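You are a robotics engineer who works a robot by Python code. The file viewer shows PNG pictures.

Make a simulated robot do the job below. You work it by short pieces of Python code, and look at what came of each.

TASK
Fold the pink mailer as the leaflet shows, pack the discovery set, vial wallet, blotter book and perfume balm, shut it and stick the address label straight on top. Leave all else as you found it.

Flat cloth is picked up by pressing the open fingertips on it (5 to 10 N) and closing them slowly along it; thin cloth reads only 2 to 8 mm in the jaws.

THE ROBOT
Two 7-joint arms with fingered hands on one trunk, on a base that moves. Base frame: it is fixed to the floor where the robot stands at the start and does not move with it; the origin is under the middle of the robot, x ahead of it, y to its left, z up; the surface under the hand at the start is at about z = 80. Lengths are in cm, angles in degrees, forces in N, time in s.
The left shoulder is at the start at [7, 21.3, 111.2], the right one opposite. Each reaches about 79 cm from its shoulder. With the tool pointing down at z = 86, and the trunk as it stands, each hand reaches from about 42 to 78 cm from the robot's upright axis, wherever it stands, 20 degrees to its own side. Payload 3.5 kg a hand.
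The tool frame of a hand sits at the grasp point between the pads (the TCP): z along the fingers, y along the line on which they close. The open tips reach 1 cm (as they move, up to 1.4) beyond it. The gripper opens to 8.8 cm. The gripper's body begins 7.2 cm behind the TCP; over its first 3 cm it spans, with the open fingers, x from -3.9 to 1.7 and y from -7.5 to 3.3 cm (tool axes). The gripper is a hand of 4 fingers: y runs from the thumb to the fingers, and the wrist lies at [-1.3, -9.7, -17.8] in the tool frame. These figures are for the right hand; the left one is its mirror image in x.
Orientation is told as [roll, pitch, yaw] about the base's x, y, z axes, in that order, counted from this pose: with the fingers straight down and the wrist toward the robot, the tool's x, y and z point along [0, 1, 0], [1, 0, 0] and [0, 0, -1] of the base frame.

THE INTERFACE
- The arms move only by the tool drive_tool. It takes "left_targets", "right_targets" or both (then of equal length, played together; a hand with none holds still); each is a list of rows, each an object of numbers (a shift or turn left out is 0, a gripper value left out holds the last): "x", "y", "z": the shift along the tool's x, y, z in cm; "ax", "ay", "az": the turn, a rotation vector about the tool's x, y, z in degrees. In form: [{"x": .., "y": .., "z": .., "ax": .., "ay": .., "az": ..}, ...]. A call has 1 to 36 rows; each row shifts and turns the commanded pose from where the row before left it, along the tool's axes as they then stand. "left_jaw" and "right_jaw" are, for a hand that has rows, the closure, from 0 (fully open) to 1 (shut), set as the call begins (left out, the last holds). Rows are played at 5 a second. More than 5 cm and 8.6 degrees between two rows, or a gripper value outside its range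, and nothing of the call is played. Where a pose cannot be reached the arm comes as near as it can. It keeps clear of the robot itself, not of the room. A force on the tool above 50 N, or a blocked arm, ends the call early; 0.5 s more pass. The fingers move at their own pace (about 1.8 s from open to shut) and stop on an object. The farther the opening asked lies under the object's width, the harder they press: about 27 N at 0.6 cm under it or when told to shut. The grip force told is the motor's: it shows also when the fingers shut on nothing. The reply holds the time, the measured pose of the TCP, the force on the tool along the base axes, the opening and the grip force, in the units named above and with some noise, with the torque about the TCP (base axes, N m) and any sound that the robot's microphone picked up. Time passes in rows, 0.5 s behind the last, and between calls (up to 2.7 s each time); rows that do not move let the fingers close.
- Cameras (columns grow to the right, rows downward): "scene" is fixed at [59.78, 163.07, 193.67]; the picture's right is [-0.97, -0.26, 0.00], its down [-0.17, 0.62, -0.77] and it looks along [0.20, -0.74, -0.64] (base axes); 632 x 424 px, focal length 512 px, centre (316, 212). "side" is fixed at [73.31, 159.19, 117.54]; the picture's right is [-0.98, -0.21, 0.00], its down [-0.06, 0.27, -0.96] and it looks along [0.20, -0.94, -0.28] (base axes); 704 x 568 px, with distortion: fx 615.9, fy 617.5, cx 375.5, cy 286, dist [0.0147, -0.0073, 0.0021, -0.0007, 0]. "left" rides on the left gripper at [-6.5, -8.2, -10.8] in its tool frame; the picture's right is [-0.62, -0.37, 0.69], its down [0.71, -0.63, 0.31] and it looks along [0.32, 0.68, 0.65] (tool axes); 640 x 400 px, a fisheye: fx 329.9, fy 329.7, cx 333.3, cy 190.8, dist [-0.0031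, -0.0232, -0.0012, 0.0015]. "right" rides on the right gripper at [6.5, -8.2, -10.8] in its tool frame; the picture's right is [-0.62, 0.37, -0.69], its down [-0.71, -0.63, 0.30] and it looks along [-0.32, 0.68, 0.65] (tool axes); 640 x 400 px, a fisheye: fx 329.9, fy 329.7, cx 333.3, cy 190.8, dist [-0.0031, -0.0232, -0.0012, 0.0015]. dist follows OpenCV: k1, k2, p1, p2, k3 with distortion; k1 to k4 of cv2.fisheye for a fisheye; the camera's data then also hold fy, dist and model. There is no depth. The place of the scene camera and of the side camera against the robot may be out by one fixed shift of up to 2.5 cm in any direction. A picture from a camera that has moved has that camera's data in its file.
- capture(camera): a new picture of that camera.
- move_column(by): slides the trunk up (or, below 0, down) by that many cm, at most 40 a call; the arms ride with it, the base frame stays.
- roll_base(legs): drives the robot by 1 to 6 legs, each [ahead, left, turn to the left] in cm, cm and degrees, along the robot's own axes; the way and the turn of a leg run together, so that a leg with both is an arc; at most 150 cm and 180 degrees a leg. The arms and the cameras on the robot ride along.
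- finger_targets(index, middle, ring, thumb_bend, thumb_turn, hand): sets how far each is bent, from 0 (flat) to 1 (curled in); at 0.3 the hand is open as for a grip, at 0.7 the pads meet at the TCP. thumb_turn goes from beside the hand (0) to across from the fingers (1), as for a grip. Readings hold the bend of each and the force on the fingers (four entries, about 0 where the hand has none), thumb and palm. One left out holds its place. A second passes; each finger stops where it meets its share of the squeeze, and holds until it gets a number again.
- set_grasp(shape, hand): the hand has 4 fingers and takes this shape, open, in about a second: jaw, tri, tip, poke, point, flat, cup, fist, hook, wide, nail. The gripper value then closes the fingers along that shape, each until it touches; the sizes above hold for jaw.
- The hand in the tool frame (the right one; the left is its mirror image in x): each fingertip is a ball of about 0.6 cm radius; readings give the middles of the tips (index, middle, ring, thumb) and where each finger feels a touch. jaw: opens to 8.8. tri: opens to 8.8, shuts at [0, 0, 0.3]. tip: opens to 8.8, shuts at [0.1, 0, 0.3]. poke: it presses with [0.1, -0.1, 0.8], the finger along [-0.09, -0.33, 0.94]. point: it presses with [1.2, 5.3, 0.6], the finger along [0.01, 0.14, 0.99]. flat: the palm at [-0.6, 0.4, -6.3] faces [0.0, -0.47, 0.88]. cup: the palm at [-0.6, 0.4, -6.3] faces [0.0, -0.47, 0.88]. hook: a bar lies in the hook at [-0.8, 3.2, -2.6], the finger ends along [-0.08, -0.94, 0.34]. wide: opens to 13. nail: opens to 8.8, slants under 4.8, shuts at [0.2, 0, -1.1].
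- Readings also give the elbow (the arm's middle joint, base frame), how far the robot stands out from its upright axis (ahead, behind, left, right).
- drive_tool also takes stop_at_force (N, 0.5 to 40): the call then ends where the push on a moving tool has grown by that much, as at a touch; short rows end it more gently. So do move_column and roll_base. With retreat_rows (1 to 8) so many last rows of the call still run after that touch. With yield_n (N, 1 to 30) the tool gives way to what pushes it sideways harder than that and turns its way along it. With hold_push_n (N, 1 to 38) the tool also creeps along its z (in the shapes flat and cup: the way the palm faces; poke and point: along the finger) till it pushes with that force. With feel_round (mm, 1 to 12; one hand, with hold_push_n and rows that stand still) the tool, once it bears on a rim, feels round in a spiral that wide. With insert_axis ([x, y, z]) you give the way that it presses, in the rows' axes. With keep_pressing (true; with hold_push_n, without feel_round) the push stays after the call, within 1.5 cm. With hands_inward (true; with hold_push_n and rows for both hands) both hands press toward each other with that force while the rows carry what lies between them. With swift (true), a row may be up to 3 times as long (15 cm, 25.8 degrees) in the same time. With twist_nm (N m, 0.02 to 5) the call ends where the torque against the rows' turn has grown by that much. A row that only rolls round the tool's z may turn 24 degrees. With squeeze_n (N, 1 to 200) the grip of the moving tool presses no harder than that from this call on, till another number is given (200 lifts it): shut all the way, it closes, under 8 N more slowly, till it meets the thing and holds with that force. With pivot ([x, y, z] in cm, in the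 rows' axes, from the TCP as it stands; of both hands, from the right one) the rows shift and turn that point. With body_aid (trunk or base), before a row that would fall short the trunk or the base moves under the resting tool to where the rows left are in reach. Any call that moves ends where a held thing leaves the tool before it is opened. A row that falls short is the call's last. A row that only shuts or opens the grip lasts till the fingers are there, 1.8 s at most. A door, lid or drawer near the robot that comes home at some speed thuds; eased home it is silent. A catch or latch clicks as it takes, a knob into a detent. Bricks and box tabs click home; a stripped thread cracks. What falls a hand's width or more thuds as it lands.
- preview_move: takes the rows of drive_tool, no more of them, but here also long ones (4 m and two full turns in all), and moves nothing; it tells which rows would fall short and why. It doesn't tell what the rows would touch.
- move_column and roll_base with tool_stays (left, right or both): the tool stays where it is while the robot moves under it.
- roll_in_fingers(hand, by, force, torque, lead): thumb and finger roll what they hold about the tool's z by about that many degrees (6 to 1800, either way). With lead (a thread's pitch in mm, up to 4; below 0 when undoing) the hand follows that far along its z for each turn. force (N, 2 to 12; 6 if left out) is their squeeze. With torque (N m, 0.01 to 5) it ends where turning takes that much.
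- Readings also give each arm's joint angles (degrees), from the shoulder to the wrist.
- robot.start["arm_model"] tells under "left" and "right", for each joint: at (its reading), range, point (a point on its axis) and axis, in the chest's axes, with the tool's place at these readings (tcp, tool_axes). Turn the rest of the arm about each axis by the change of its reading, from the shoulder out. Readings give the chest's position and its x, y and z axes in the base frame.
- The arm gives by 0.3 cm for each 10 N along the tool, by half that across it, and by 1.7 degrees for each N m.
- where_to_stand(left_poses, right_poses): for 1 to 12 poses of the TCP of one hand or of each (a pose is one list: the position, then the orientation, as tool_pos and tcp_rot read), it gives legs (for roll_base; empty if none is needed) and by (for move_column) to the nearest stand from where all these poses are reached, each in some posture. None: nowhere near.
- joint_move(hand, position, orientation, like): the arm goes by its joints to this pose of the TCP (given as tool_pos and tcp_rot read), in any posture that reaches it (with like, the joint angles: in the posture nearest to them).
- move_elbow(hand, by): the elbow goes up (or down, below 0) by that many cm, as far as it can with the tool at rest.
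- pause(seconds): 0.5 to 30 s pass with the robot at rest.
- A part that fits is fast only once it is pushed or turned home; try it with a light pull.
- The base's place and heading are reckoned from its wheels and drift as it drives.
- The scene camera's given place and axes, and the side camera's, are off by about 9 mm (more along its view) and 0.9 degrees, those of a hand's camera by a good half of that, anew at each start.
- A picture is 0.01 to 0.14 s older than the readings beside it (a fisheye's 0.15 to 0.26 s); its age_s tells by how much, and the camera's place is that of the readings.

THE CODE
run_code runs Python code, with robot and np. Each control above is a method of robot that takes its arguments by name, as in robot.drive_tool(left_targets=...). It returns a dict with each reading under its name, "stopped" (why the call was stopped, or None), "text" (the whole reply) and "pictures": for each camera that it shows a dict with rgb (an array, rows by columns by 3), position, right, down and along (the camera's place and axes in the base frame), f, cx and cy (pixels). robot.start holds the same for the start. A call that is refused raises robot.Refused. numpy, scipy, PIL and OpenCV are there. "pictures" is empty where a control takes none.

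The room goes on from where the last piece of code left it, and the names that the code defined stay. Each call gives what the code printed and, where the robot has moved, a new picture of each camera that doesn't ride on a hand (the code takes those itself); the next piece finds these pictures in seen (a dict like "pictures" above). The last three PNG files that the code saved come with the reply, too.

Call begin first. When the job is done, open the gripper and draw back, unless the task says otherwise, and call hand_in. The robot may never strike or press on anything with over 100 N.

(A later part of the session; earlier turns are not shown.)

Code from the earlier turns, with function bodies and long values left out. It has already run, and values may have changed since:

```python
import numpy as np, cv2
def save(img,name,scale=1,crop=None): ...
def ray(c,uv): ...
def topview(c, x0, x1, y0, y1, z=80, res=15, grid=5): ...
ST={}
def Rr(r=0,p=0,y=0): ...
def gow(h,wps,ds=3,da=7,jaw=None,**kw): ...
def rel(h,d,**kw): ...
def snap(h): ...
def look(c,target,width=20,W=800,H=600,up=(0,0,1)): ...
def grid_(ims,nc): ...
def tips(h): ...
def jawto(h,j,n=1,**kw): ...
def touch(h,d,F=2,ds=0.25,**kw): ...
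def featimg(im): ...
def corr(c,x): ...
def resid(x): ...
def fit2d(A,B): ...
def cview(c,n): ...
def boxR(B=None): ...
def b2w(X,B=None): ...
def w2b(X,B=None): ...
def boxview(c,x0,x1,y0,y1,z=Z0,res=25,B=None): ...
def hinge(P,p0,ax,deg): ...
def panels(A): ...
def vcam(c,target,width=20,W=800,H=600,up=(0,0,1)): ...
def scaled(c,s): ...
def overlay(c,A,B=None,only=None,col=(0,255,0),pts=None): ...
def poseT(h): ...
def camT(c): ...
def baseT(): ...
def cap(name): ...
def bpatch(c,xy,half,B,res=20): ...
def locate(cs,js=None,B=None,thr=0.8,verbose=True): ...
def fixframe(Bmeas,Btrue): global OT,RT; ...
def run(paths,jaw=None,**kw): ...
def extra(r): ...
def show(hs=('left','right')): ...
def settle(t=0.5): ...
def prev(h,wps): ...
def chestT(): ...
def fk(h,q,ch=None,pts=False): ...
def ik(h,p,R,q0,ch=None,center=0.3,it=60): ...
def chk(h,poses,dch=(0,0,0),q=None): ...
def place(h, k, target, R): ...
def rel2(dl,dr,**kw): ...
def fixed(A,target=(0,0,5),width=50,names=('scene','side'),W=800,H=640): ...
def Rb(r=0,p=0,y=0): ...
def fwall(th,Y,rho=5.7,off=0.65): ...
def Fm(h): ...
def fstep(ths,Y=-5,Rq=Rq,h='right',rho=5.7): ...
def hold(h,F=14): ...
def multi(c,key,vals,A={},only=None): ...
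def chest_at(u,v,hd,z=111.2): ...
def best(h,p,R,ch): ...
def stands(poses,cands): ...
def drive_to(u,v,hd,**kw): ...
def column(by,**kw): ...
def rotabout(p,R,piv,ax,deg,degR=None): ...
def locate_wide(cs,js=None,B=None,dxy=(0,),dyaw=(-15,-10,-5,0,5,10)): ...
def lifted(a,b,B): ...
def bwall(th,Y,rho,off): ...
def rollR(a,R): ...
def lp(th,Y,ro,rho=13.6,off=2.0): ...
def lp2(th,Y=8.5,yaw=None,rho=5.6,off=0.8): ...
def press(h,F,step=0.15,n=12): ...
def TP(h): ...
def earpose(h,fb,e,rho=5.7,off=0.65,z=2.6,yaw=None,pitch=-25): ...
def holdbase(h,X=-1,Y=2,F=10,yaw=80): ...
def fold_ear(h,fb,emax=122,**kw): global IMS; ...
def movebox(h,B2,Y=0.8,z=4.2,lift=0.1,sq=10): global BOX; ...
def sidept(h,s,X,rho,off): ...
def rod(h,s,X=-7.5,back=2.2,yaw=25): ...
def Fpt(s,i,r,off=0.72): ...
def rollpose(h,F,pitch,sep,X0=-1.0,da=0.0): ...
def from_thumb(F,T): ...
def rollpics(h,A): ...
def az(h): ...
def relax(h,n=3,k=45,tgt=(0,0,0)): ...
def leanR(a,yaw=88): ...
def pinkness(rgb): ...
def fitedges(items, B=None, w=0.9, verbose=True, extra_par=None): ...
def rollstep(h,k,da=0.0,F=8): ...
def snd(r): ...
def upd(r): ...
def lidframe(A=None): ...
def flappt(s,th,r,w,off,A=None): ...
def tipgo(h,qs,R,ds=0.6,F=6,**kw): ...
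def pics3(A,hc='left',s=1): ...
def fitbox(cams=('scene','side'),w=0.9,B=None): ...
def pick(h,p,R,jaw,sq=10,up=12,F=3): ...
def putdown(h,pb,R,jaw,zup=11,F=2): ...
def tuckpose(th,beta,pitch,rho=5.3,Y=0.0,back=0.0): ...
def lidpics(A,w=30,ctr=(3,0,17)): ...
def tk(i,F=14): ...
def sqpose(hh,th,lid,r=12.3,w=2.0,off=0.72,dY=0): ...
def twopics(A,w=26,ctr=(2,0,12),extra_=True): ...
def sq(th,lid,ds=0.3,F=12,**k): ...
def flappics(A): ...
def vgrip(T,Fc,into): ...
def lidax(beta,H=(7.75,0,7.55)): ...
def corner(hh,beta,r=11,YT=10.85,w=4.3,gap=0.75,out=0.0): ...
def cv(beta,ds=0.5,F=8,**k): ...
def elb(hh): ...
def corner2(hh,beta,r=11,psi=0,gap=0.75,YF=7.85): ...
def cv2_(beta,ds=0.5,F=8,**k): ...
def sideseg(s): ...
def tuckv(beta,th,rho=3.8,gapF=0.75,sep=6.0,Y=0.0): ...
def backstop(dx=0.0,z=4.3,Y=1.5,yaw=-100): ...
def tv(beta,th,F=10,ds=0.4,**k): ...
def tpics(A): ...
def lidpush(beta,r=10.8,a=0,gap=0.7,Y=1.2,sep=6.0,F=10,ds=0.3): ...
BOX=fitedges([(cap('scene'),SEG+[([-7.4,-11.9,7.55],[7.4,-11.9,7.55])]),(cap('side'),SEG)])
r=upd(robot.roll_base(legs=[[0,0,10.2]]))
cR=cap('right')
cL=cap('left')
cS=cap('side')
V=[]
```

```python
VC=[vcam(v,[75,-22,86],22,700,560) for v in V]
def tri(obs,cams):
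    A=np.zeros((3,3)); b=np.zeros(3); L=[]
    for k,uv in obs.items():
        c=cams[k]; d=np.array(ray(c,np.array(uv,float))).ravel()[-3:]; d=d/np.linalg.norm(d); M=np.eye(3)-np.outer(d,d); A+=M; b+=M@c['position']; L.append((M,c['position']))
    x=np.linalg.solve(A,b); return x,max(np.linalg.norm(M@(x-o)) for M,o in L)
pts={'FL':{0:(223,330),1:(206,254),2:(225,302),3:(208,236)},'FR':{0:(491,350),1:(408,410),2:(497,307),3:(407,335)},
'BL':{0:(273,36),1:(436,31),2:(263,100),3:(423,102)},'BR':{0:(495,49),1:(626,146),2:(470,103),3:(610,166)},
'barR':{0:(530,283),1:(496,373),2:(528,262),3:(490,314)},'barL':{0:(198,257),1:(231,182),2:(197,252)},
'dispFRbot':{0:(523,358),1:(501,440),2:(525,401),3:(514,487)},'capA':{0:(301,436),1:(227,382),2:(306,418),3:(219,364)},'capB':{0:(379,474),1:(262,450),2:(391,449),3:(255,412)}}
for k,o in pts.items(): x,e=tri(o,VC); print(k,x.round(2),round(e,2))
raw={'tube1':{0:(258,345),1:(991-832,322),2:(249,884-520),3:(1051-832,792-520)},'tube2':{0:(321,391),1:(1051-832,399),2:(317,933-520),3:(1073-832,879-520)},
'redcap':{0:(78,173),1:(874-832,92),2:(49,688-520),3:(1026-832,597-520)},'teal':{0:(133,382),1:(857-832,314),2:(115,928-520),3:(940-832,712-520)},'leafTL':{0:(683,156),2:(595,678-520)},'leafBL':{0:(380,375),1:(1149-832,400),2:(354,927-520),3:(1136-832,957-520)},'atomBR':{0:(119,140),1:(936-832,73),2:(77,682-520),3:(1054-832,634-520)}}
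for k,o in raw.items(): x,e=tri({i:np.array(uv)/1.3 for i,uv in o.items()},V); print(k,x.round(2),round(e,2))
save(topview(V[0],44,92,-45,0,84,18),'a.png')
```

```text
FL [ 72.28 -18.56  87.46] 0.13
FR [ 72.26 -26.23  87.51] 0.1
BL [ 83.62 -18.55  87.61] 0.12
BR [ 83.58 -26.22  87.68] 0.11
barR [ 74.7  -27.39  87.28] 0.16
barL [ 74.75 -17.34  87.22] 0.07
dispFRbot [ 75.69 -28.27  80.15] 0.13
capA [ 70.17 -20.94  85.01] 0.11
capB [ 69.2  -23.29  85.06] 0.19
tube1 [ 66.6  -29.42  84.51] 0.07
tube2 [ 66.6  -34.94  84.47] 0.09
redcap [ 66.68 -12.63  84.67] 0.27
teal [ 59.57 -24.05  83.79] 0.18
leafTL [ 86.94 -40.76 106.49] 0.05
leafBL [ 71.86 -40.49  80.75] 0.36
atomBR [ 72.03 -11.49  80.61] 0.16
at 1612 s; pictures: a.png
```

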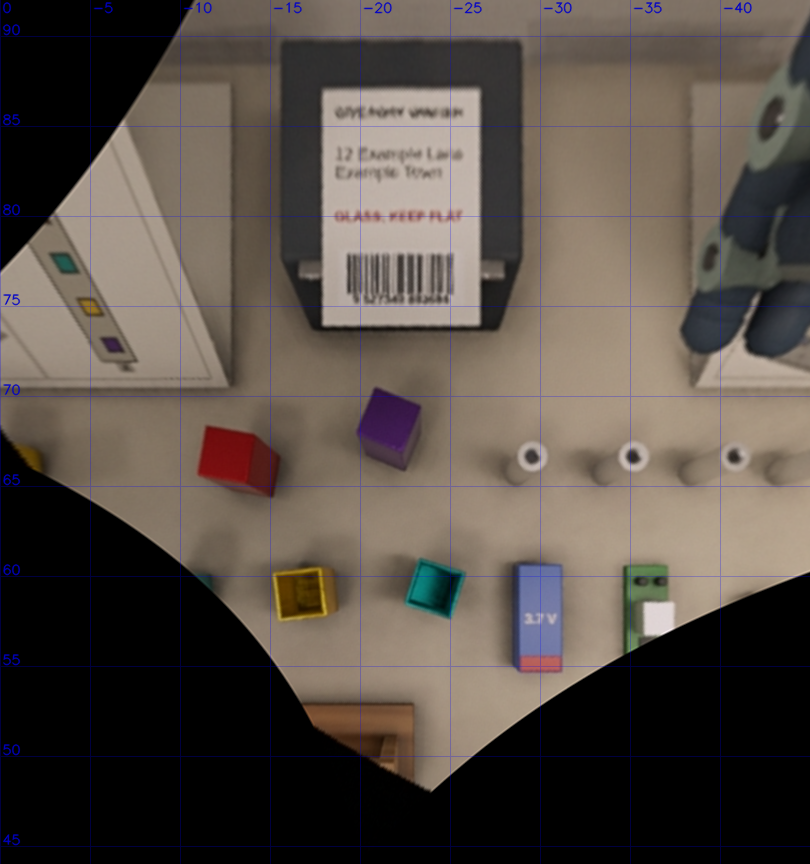

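```python
LAB=np.array([72.27,-22.39,87.48])
V2=[]
for p,R in ((np.array([50,-30,101.]),Rr(0,0,40)),(np.array([52,-21,102.]),Rr(0,5,-10)),(np.array([58,-33,99.]),Rr(0,12,70))):
    if prev('right',[(p,R)]):
        gow('right',[(p,R)]); settle(1.2); V2.append(cap('right')); print(V2[-1]['position'].round(1))
VR=[vcam(v,[50,-18,85],22,600,600) for v in V2]
save(np.hstack([v['rgb'] for v in VR]),'a.png')
```

```text
PREV every row is in reach
[ 40.1 -30.2 111.7]
PREV every row is in reach
[ 46.4 -13.8 113.3]
PREV every row is in reach
[ 50.2 -35.8 110.7]
at 1626 s; pictures: scene, side, a.png
```

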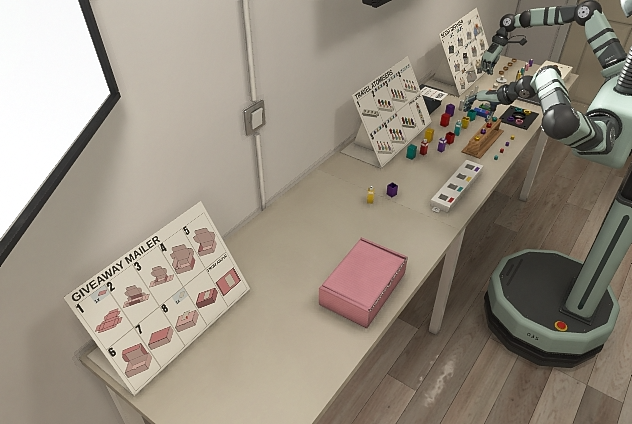

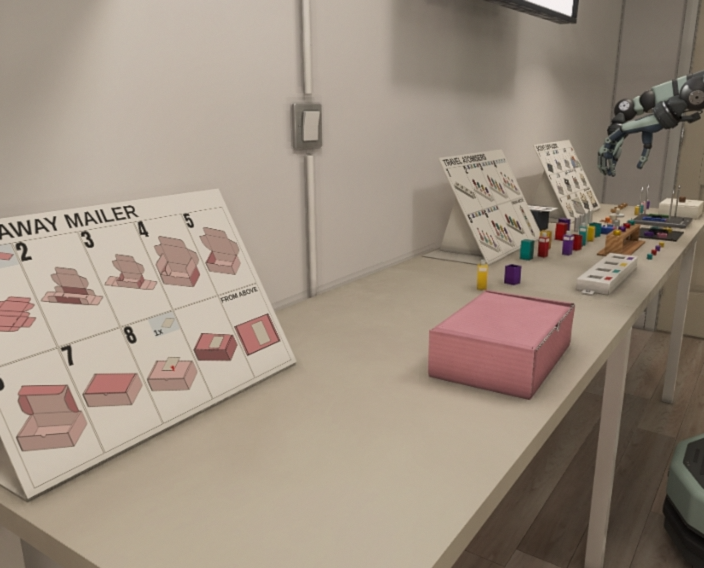

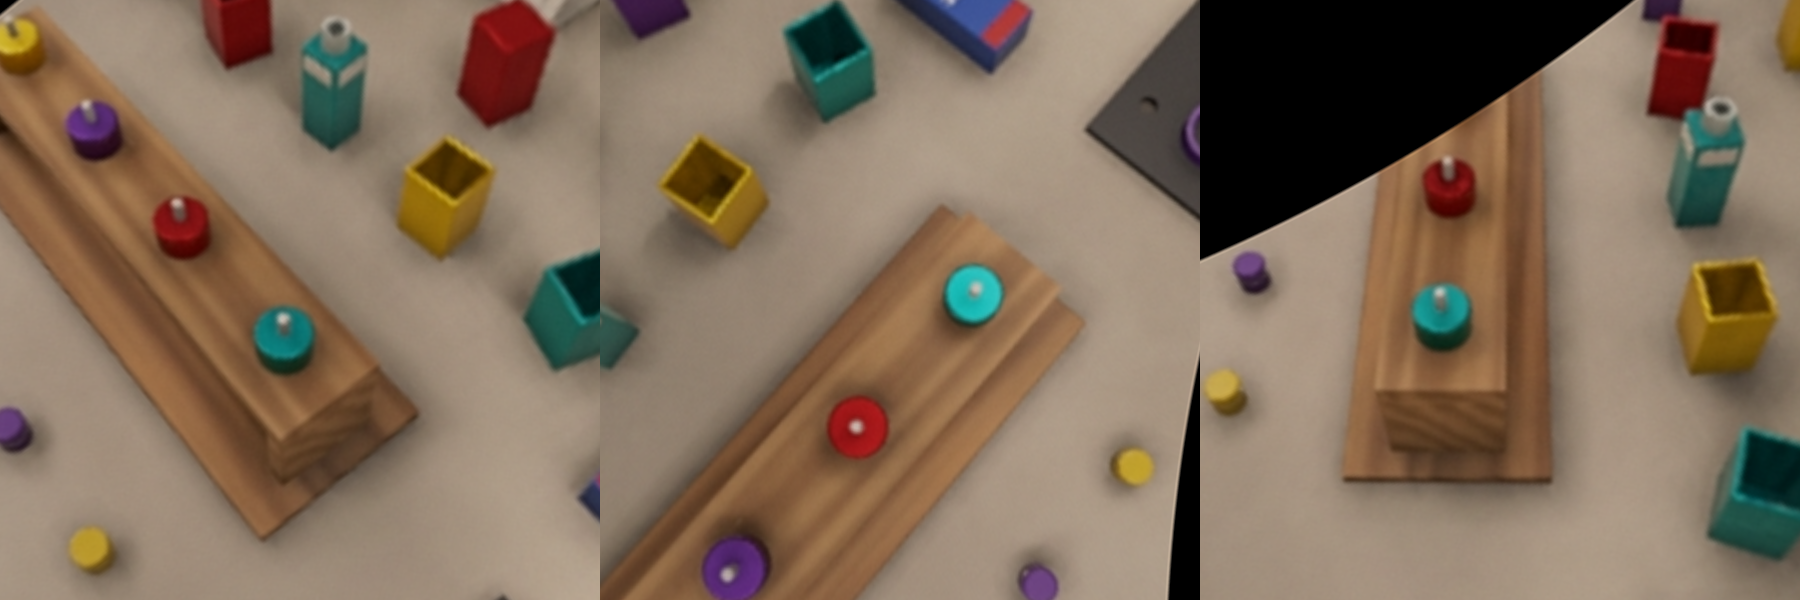

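```python
pts={'pump':{0:(284,320),1:(375,289),2:(240,293)},'topR1':{0:(377,366),1:(370,212),2:(306,389)},'topR2':{0:(277,437),1:(461,289),2:(178,388)},'atom':{0:(336,29),2:(521,108)},'base':{0:(417,412),1:(344,205),2:(352,481)}}
for k,o in pts.items(): x,e=tri(o,VR); print(k,x.round(2),round(e,2))
PL=-50; RL=Rr(0,PL,0)
# pinch centre (between the balls) 1.45 cm in from the free edge
PC=LAB+[1.4,0,0]; pG=PC-RL@[0,0,0.3]
for n,q in (('wrist',[-1.3,-9.7,-17.8]),('cam',[6.5,-8.2,-10.8]),('ring',[-1,-9,-9.7]),('thumb open',[0,-1.6,0.2]),('fing open',[0,1.6,0.3])): print(n,(pG+RL@q).round(1))
wp=[(pG+[-9,0,12],Rr(0,-35,0)),(pG+[-4,0,4],RL),(pG+[-1.3,0,0.6],RL),(pG,RL),(pG+[-2,0,12],Rr(0,-60,0))]
prev('right',wp); q=chk('right',wp)
```

```text
pump [ 48.05 -19.53  87.69] 0.08
topR1 [ 50.17 -22.03  85.65] 0.07
topR2 [ 45.89 -21.96  85.64] 0.11
atom [58.98 -9.39 86.57] 0.06
base [ 51.95 -23.05  80.56] 0.14
wrist [ 53.6 -23.7  91.7]
cam [ 59.9 -15.9  88.3]
ring [ 60.2 -23.4  87. ]
thumb open [ 72.6 -22.4  86.3]
fing open [ 74.7 -22.4  88.7]
PREV every row is in reach
r [ 64.4 -22.4  99.7] [  0. -35.   0.] q [137.  20.  26. 110.  23.  43. -13.] err 0.0 marg 33 elb [ 29. -36. 129.] wr [ 46. -24. 109.]
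r [ 69.4 -22.4  91.7] [  0. -50.   0.] q [116.  13.  16.  96.  -5.  65. -24.] err 0.0 marg 36 elb [ 36. -32. 120.] wr [ 50. -24.  96.]
r [ 72.1 -22.4  88.3] [  0. -50.   0.] q [107.  12.  17.  84.  -8.  61. -27.] err 0.0 marg 35 elb [ 37. -32. 116.] wr [ 52. -24.  92.]
r [ 73.4 -22.4  87.7] [  0. -50.   0.] q [104.  12.  19.  79.  -9.  59. -30.] err 0.0 marg 35 elb [ 37. -32. 115.] wr [ 54. -24.  92.]
r [ 71.4 -22.4  99.7] [  0. -60.   0.] q [121.  15.  17.  94. -15.  67. -35.] err 0.0 marg 38 elb [ 35. -34. 122.] wr [ 51. -24. 100.]
at 1628 s; pictures: scene, side
```

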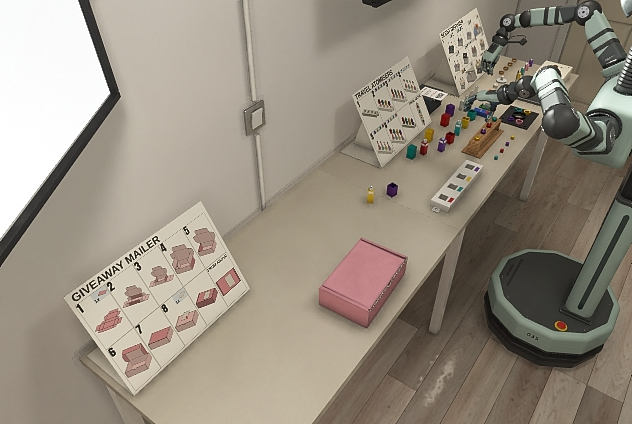

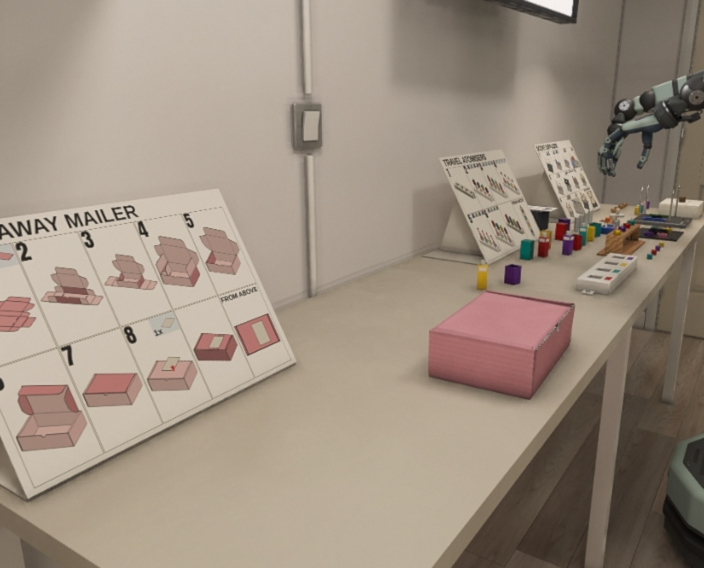

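```python
h='right'
wl=[(np.array([57,3,101.]),Rr(0,-25,-50))]
if prev('left',wl): gow('left',wl,jaw=1.0)
gow(h,[(np.array([58,-28,101.]),Rr(0,-10,20))]); upd(robot.set_grasp(shape='tri',hand=h))
gow(h,wp[:1],jaw=0.76); gow(h,wp[1:2],ds=1,stop_at_force=3); settle(1); show(); print(tips(h).round(2),ST['right_elbow'])
def labpts(): return np.array([[72.28,-18.56,87.46],[72.26,-26.23,87.51],[83.62,-18.55,87.61],[83.58,-26.22,87.68],[70.17,-20.94,85.01],[69.2,-23.29,85.06]])
def lpics(ctr=(72,-22.4,88),w=16):
    P=np.vstack([labpts(),tips('right')[[0,1,3]]])
    return np.hstack([overlay(vcam(cap('right'),ctr,w,650,600),{},only=['none'],pts=P),overlay(vcam(cap('left'),np.array(ctr)-[5,0,0],w*1.8,650,600),{},only=['none'],pts=P),look(cap('side'),np.array(ctr)-[6,0,0],32,500,600)])
save(lpics(),'a.png')
```

```text
PREV every row is in reach
left p [ 57.17   3.01 100.74] rpy [  0.  -25.  -49.9] Fm [-0.1  0.1 -0.2] op 0.0 ff [0.0, 0.0, 0.1, 0.1, 0.0, 0.0] 
right p [ 69.37 -22.46  91.67] rpy [ -0.1 -50.    0. ] Fm [-0.1  0.2 -0.2] op 1.93 ff [0.0, 0.0, 0.1, 0.0, 0.0, 0.0] 
[[ 70.61 -21.8   92.65]
 [ 70.62 -23.18  92.68]
 [ 65.43 -24.49  94.17]
 [ 68.5  -22.46  90.19]] [25.24, -40.56, 121.6]
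at 1644 s; pictures: scene, side, a.png
```

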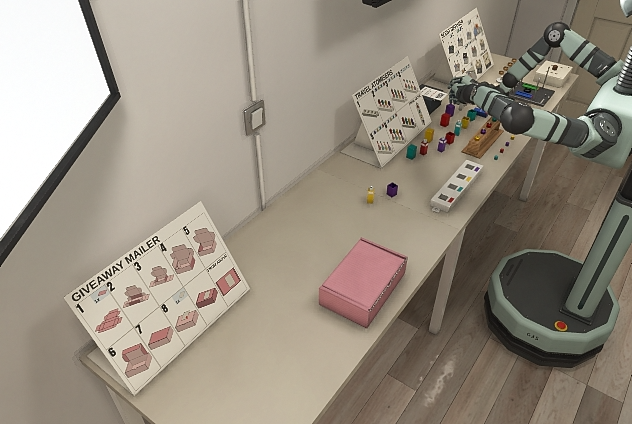

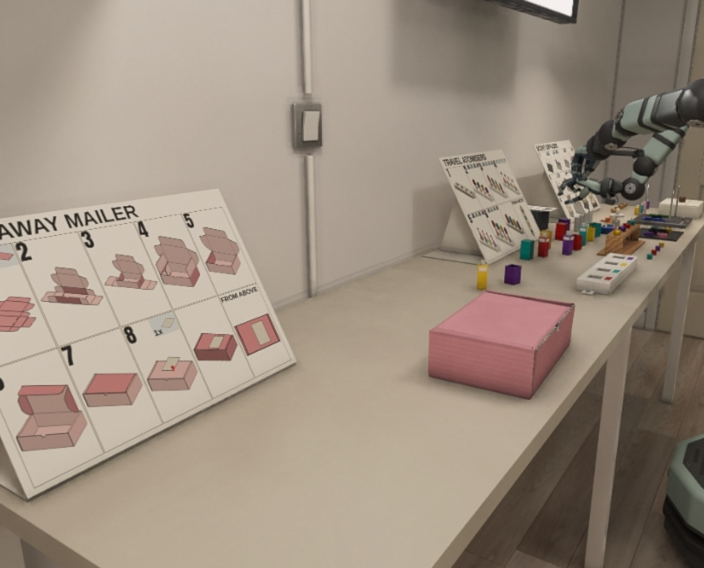

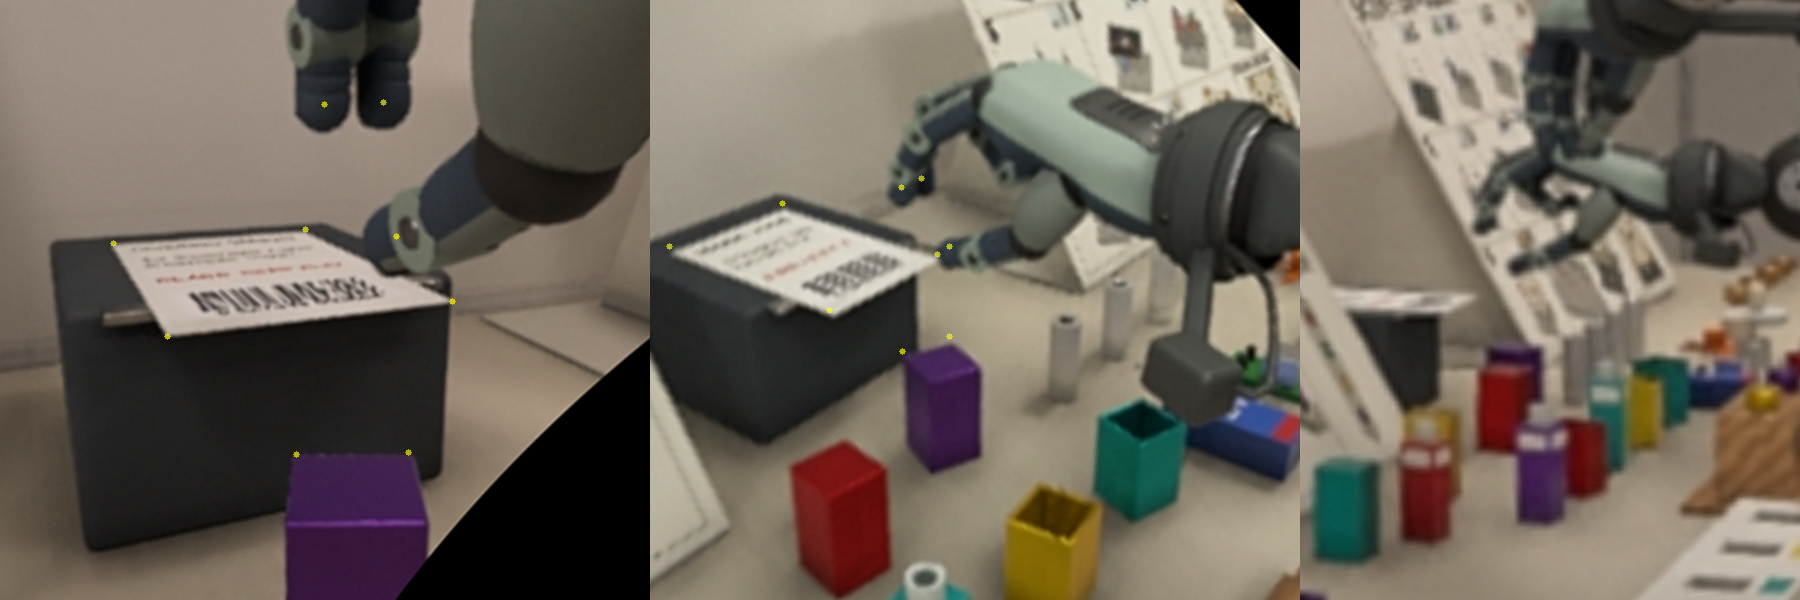

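```python
gow(h,[(pG+[-2.2,0,1.3],RL),(pG+[-1.3,0,0.55],RL)],ds=0.4,stop_at_force=2); settle(); print(tips(h).round(2)); i1=lpics(w=12)
gow(h,[(pG+[-0.6,0,0.1],RL),(pG+[0.1,0,0.05],RL)],ds=0.25,stop_at_force=2); settle(1); show([h]); print(tips(h).round(2))
save(np.vstack([i1,lpics(w=12)]),'a.png')
```

```text
[[ 73.31 -21.67  89.15]
 [ 73.32 -23.05  89.18]
 [ 68.14 -24.36  90.67]
 [ 71.21 -22.33  86.69]]
right p [ 73.77 -22.43  87.7 ] rpy [ -0.1 -50.    0. ] Fm [-0.1 -0.3 -0.2] op 1.93 ff [0.0, 0.0, 0.0, 0.0, 0.0, 0.0] 
[[ 75.02 -21.77  88.68]
 [ 75.03 -23.15  88.71]
 [ 69.84 -24.46  90.2 ]
 [ 72.91 -22.43  86.22]]
at 1650 s; pictures: scene, side, a.png
```

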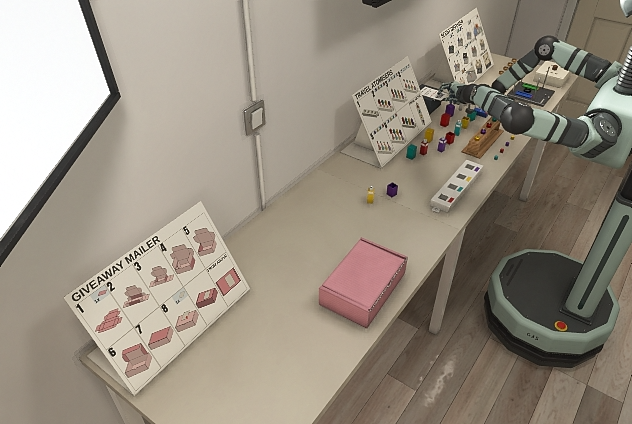

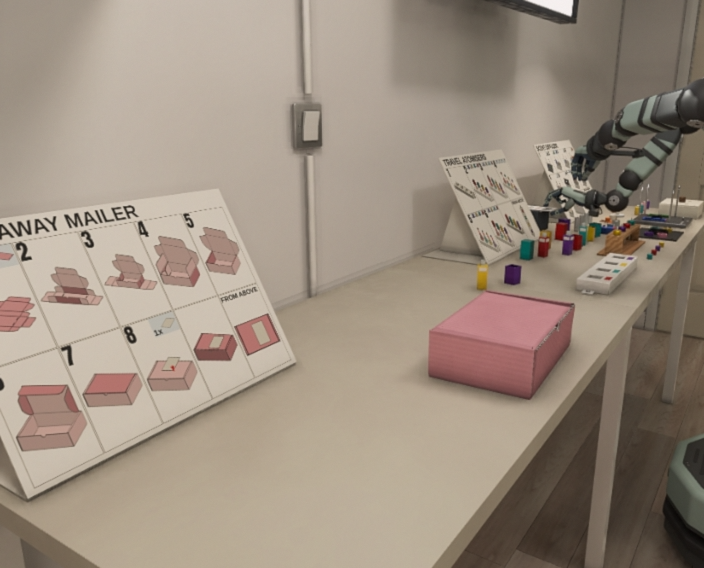

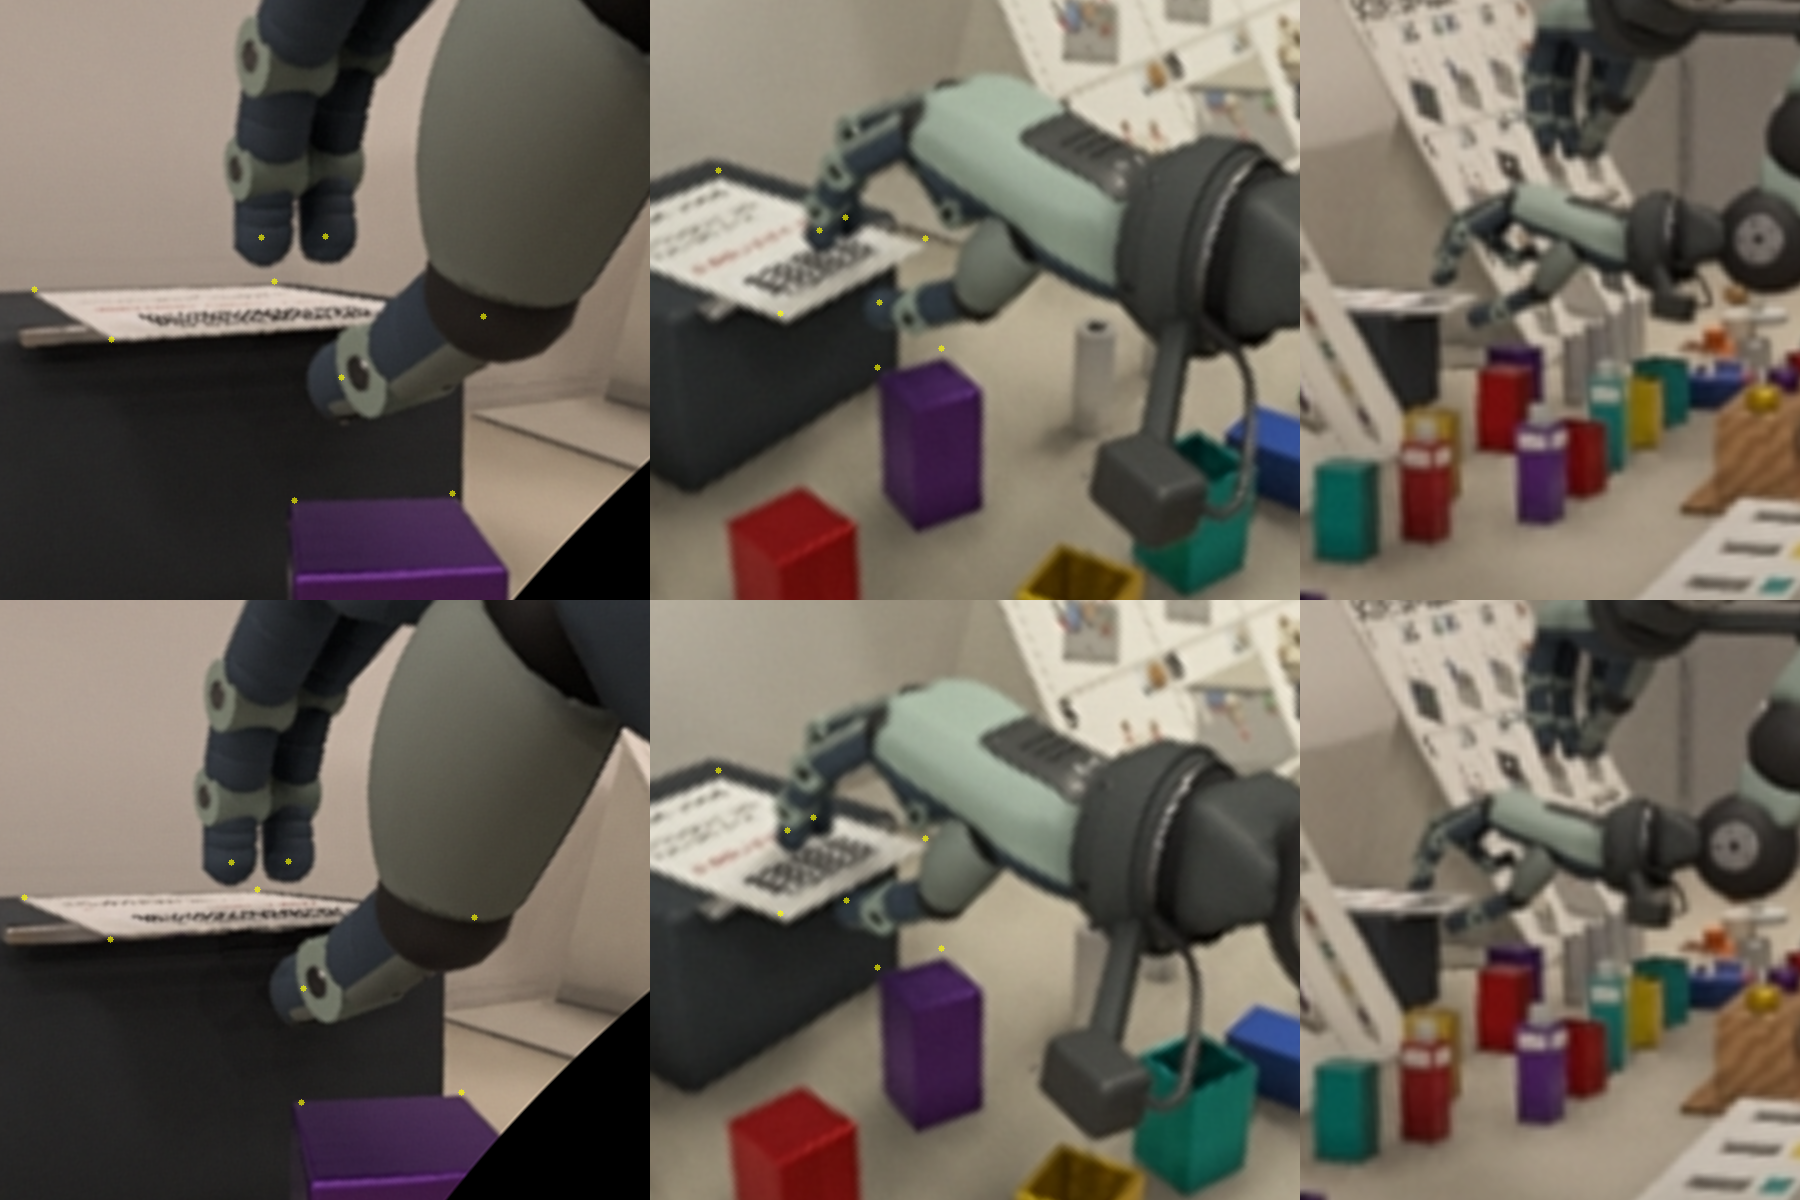

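```python
rel(h,[-0.1,0,0.1],ds=0.3)
r=jawto(h,1.0,1,squeeze_n=6); extra(r); settle(1); show([h]); print(tips(h).round(2))
save(lpics(ctr=(75,-22.4,88),w=15),'a.png')
```

```text
right p [ 73.53 -22.4   87.96] rpy [ -0.1 -50.3   0. ] Fm [-0.5 -0.1  1.4] op 0.34 ff [2.6, 5.6, 0.0, 0.0, 7.6, 0.0] [[0.62, 0.16, 0.55], [-0.47, 0.42, 0.88], None, [0.13, -1.03, -0.66]]
[[ 74.09 -21.72  88.13]
 [ 74.11 -23.14  88.21]
 [ 69.05 -24.47  91.09]
 [ 73.01 -22.39  87.06]]
at 1653 s; pictures: scene, side, a.png
```

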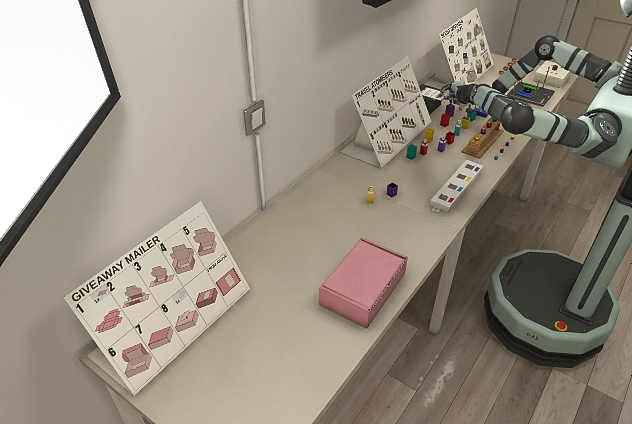

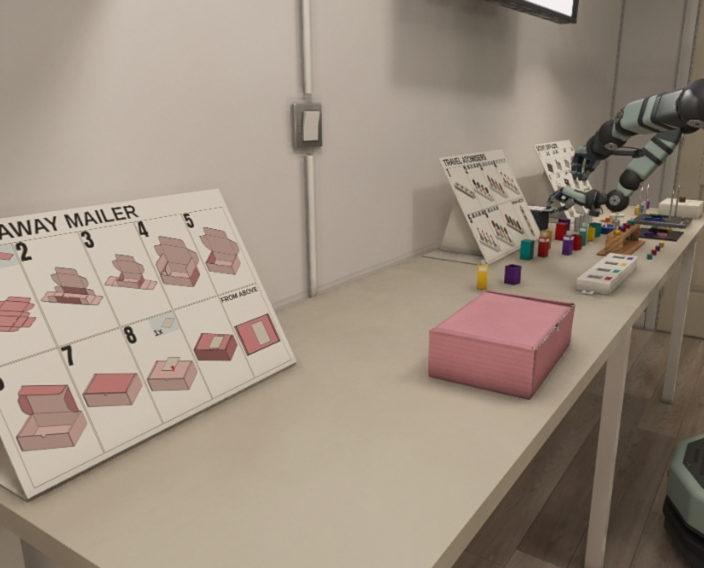

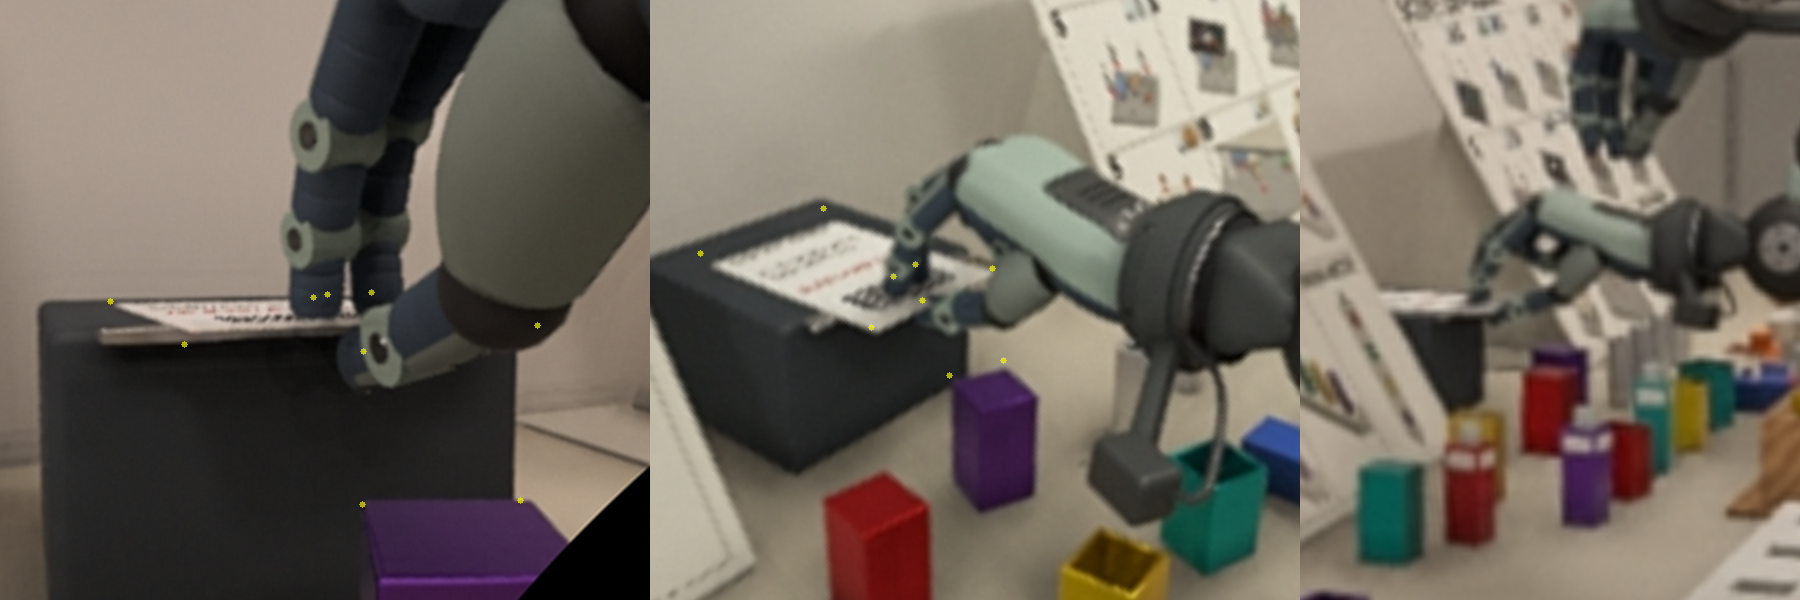

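```python
jawto(h,1.0,2,squeeze_n=10)
for i in range(2):
    r=touch(h,[0,0,1.0],5,0.2); settle(); show([h])
save(lpics(ctr=(76,-22.4,89),w=17),'a.png')
```

```text
right p [ 73.59 -22.35  88.86] rpy [ -0.1 -50.3   0. ] Fm [0.8 0.2 1.3] op 0.24 ff [5.8, 4.9, 0.0, 0.0, 9.0, 0.0] [[0.68, 0.15, 0.56], [-0.59, 0.25, 0.77], None, [0.07, -0.74, -0.87]]
right p [ 73.52 -22.27  89.95] rpy [ -0.1 -50.2   0. ] Fm [ 0.8 -0.   1.1] op 0.26 ff [4.6, 3.6, 0.2, 0.0, 6.9, 0.0] [[0.64, 0.15, 0.52], [-0.81, 0.14, 0.58], None, [0.03, -0.72, -0.9]]
at 1657 s; pictures: scene, side, a.png
```

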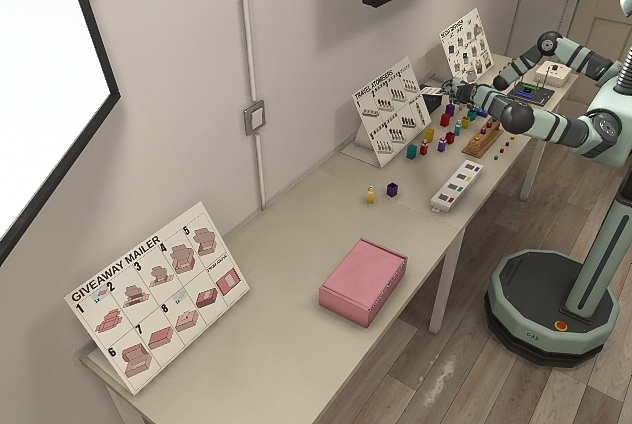

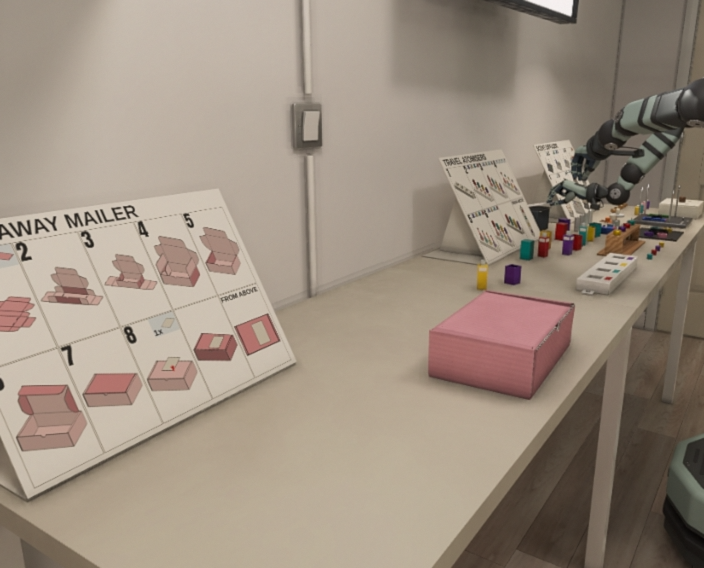

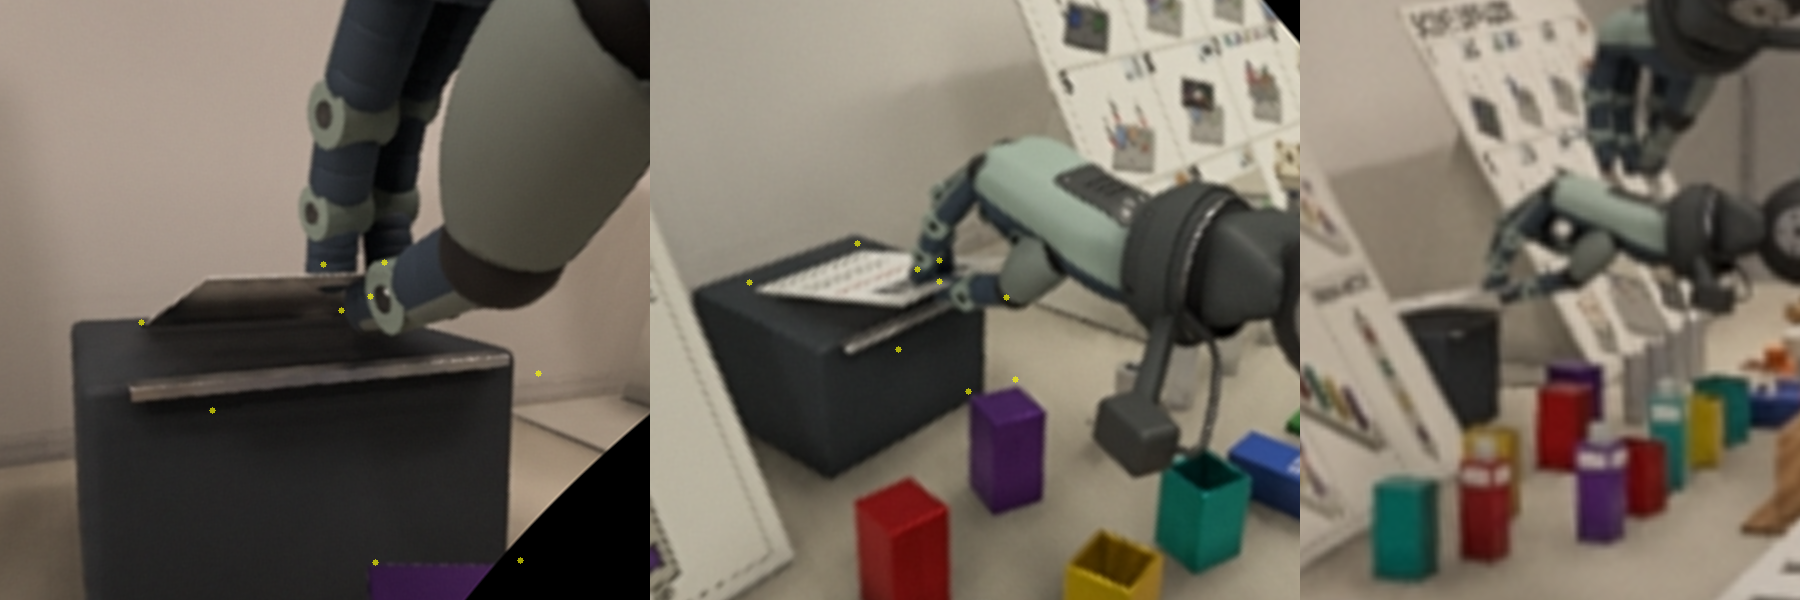

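```python
p0=poseT(h)[0]
r=gow(h,[(p0+[0.3,0,2],Rr(0,-52,0)),(p0+[0.8,0,5],Rr(0,-60,0))],ds=0.4,da=1.5,stop_at_force=5); settle(); show([h]); i1=lpics(ctr=(76,-22.4,91),w=19)
r=gow(h,[(p0+[0.8,0,10],Rr(0,-68,0))],ds=0.6,da=1.5,stop_at_force=5); settle(1); show([h])
save(np.vstack([i1,lpics(ctr=(76,-22.4,96),w=19)]),'a.png')
```

```text
right p [ 74.27 -22.4   94.76] rpy [ -0.2 -60.    0.1] Fm [ 0.3 -0.4  0.5] op 0.09 ff [3.3, 2.9, 0.0, 0.1, 6.3, 0.1] [[0.64, -0.28, 0.23], [-0.67, -0.04, 0.28], None, [-0.04, -0.21, 0.09]]
right p [ 74.35 -22.26  99.97] rpy [  0.5 -68.   -0.6] Fm [-0.1  0.2 -0.1] op 0.06 ff [3.7, 3.0, 0.0, 0.1, 6.8, 0.0] [[0.58, -0.09, 0.19], [-0.71, -0.16, 0.27], None, [0.03, -0.14, 0.08]]
at 1664 s; pictures: scene, side, a.png
```

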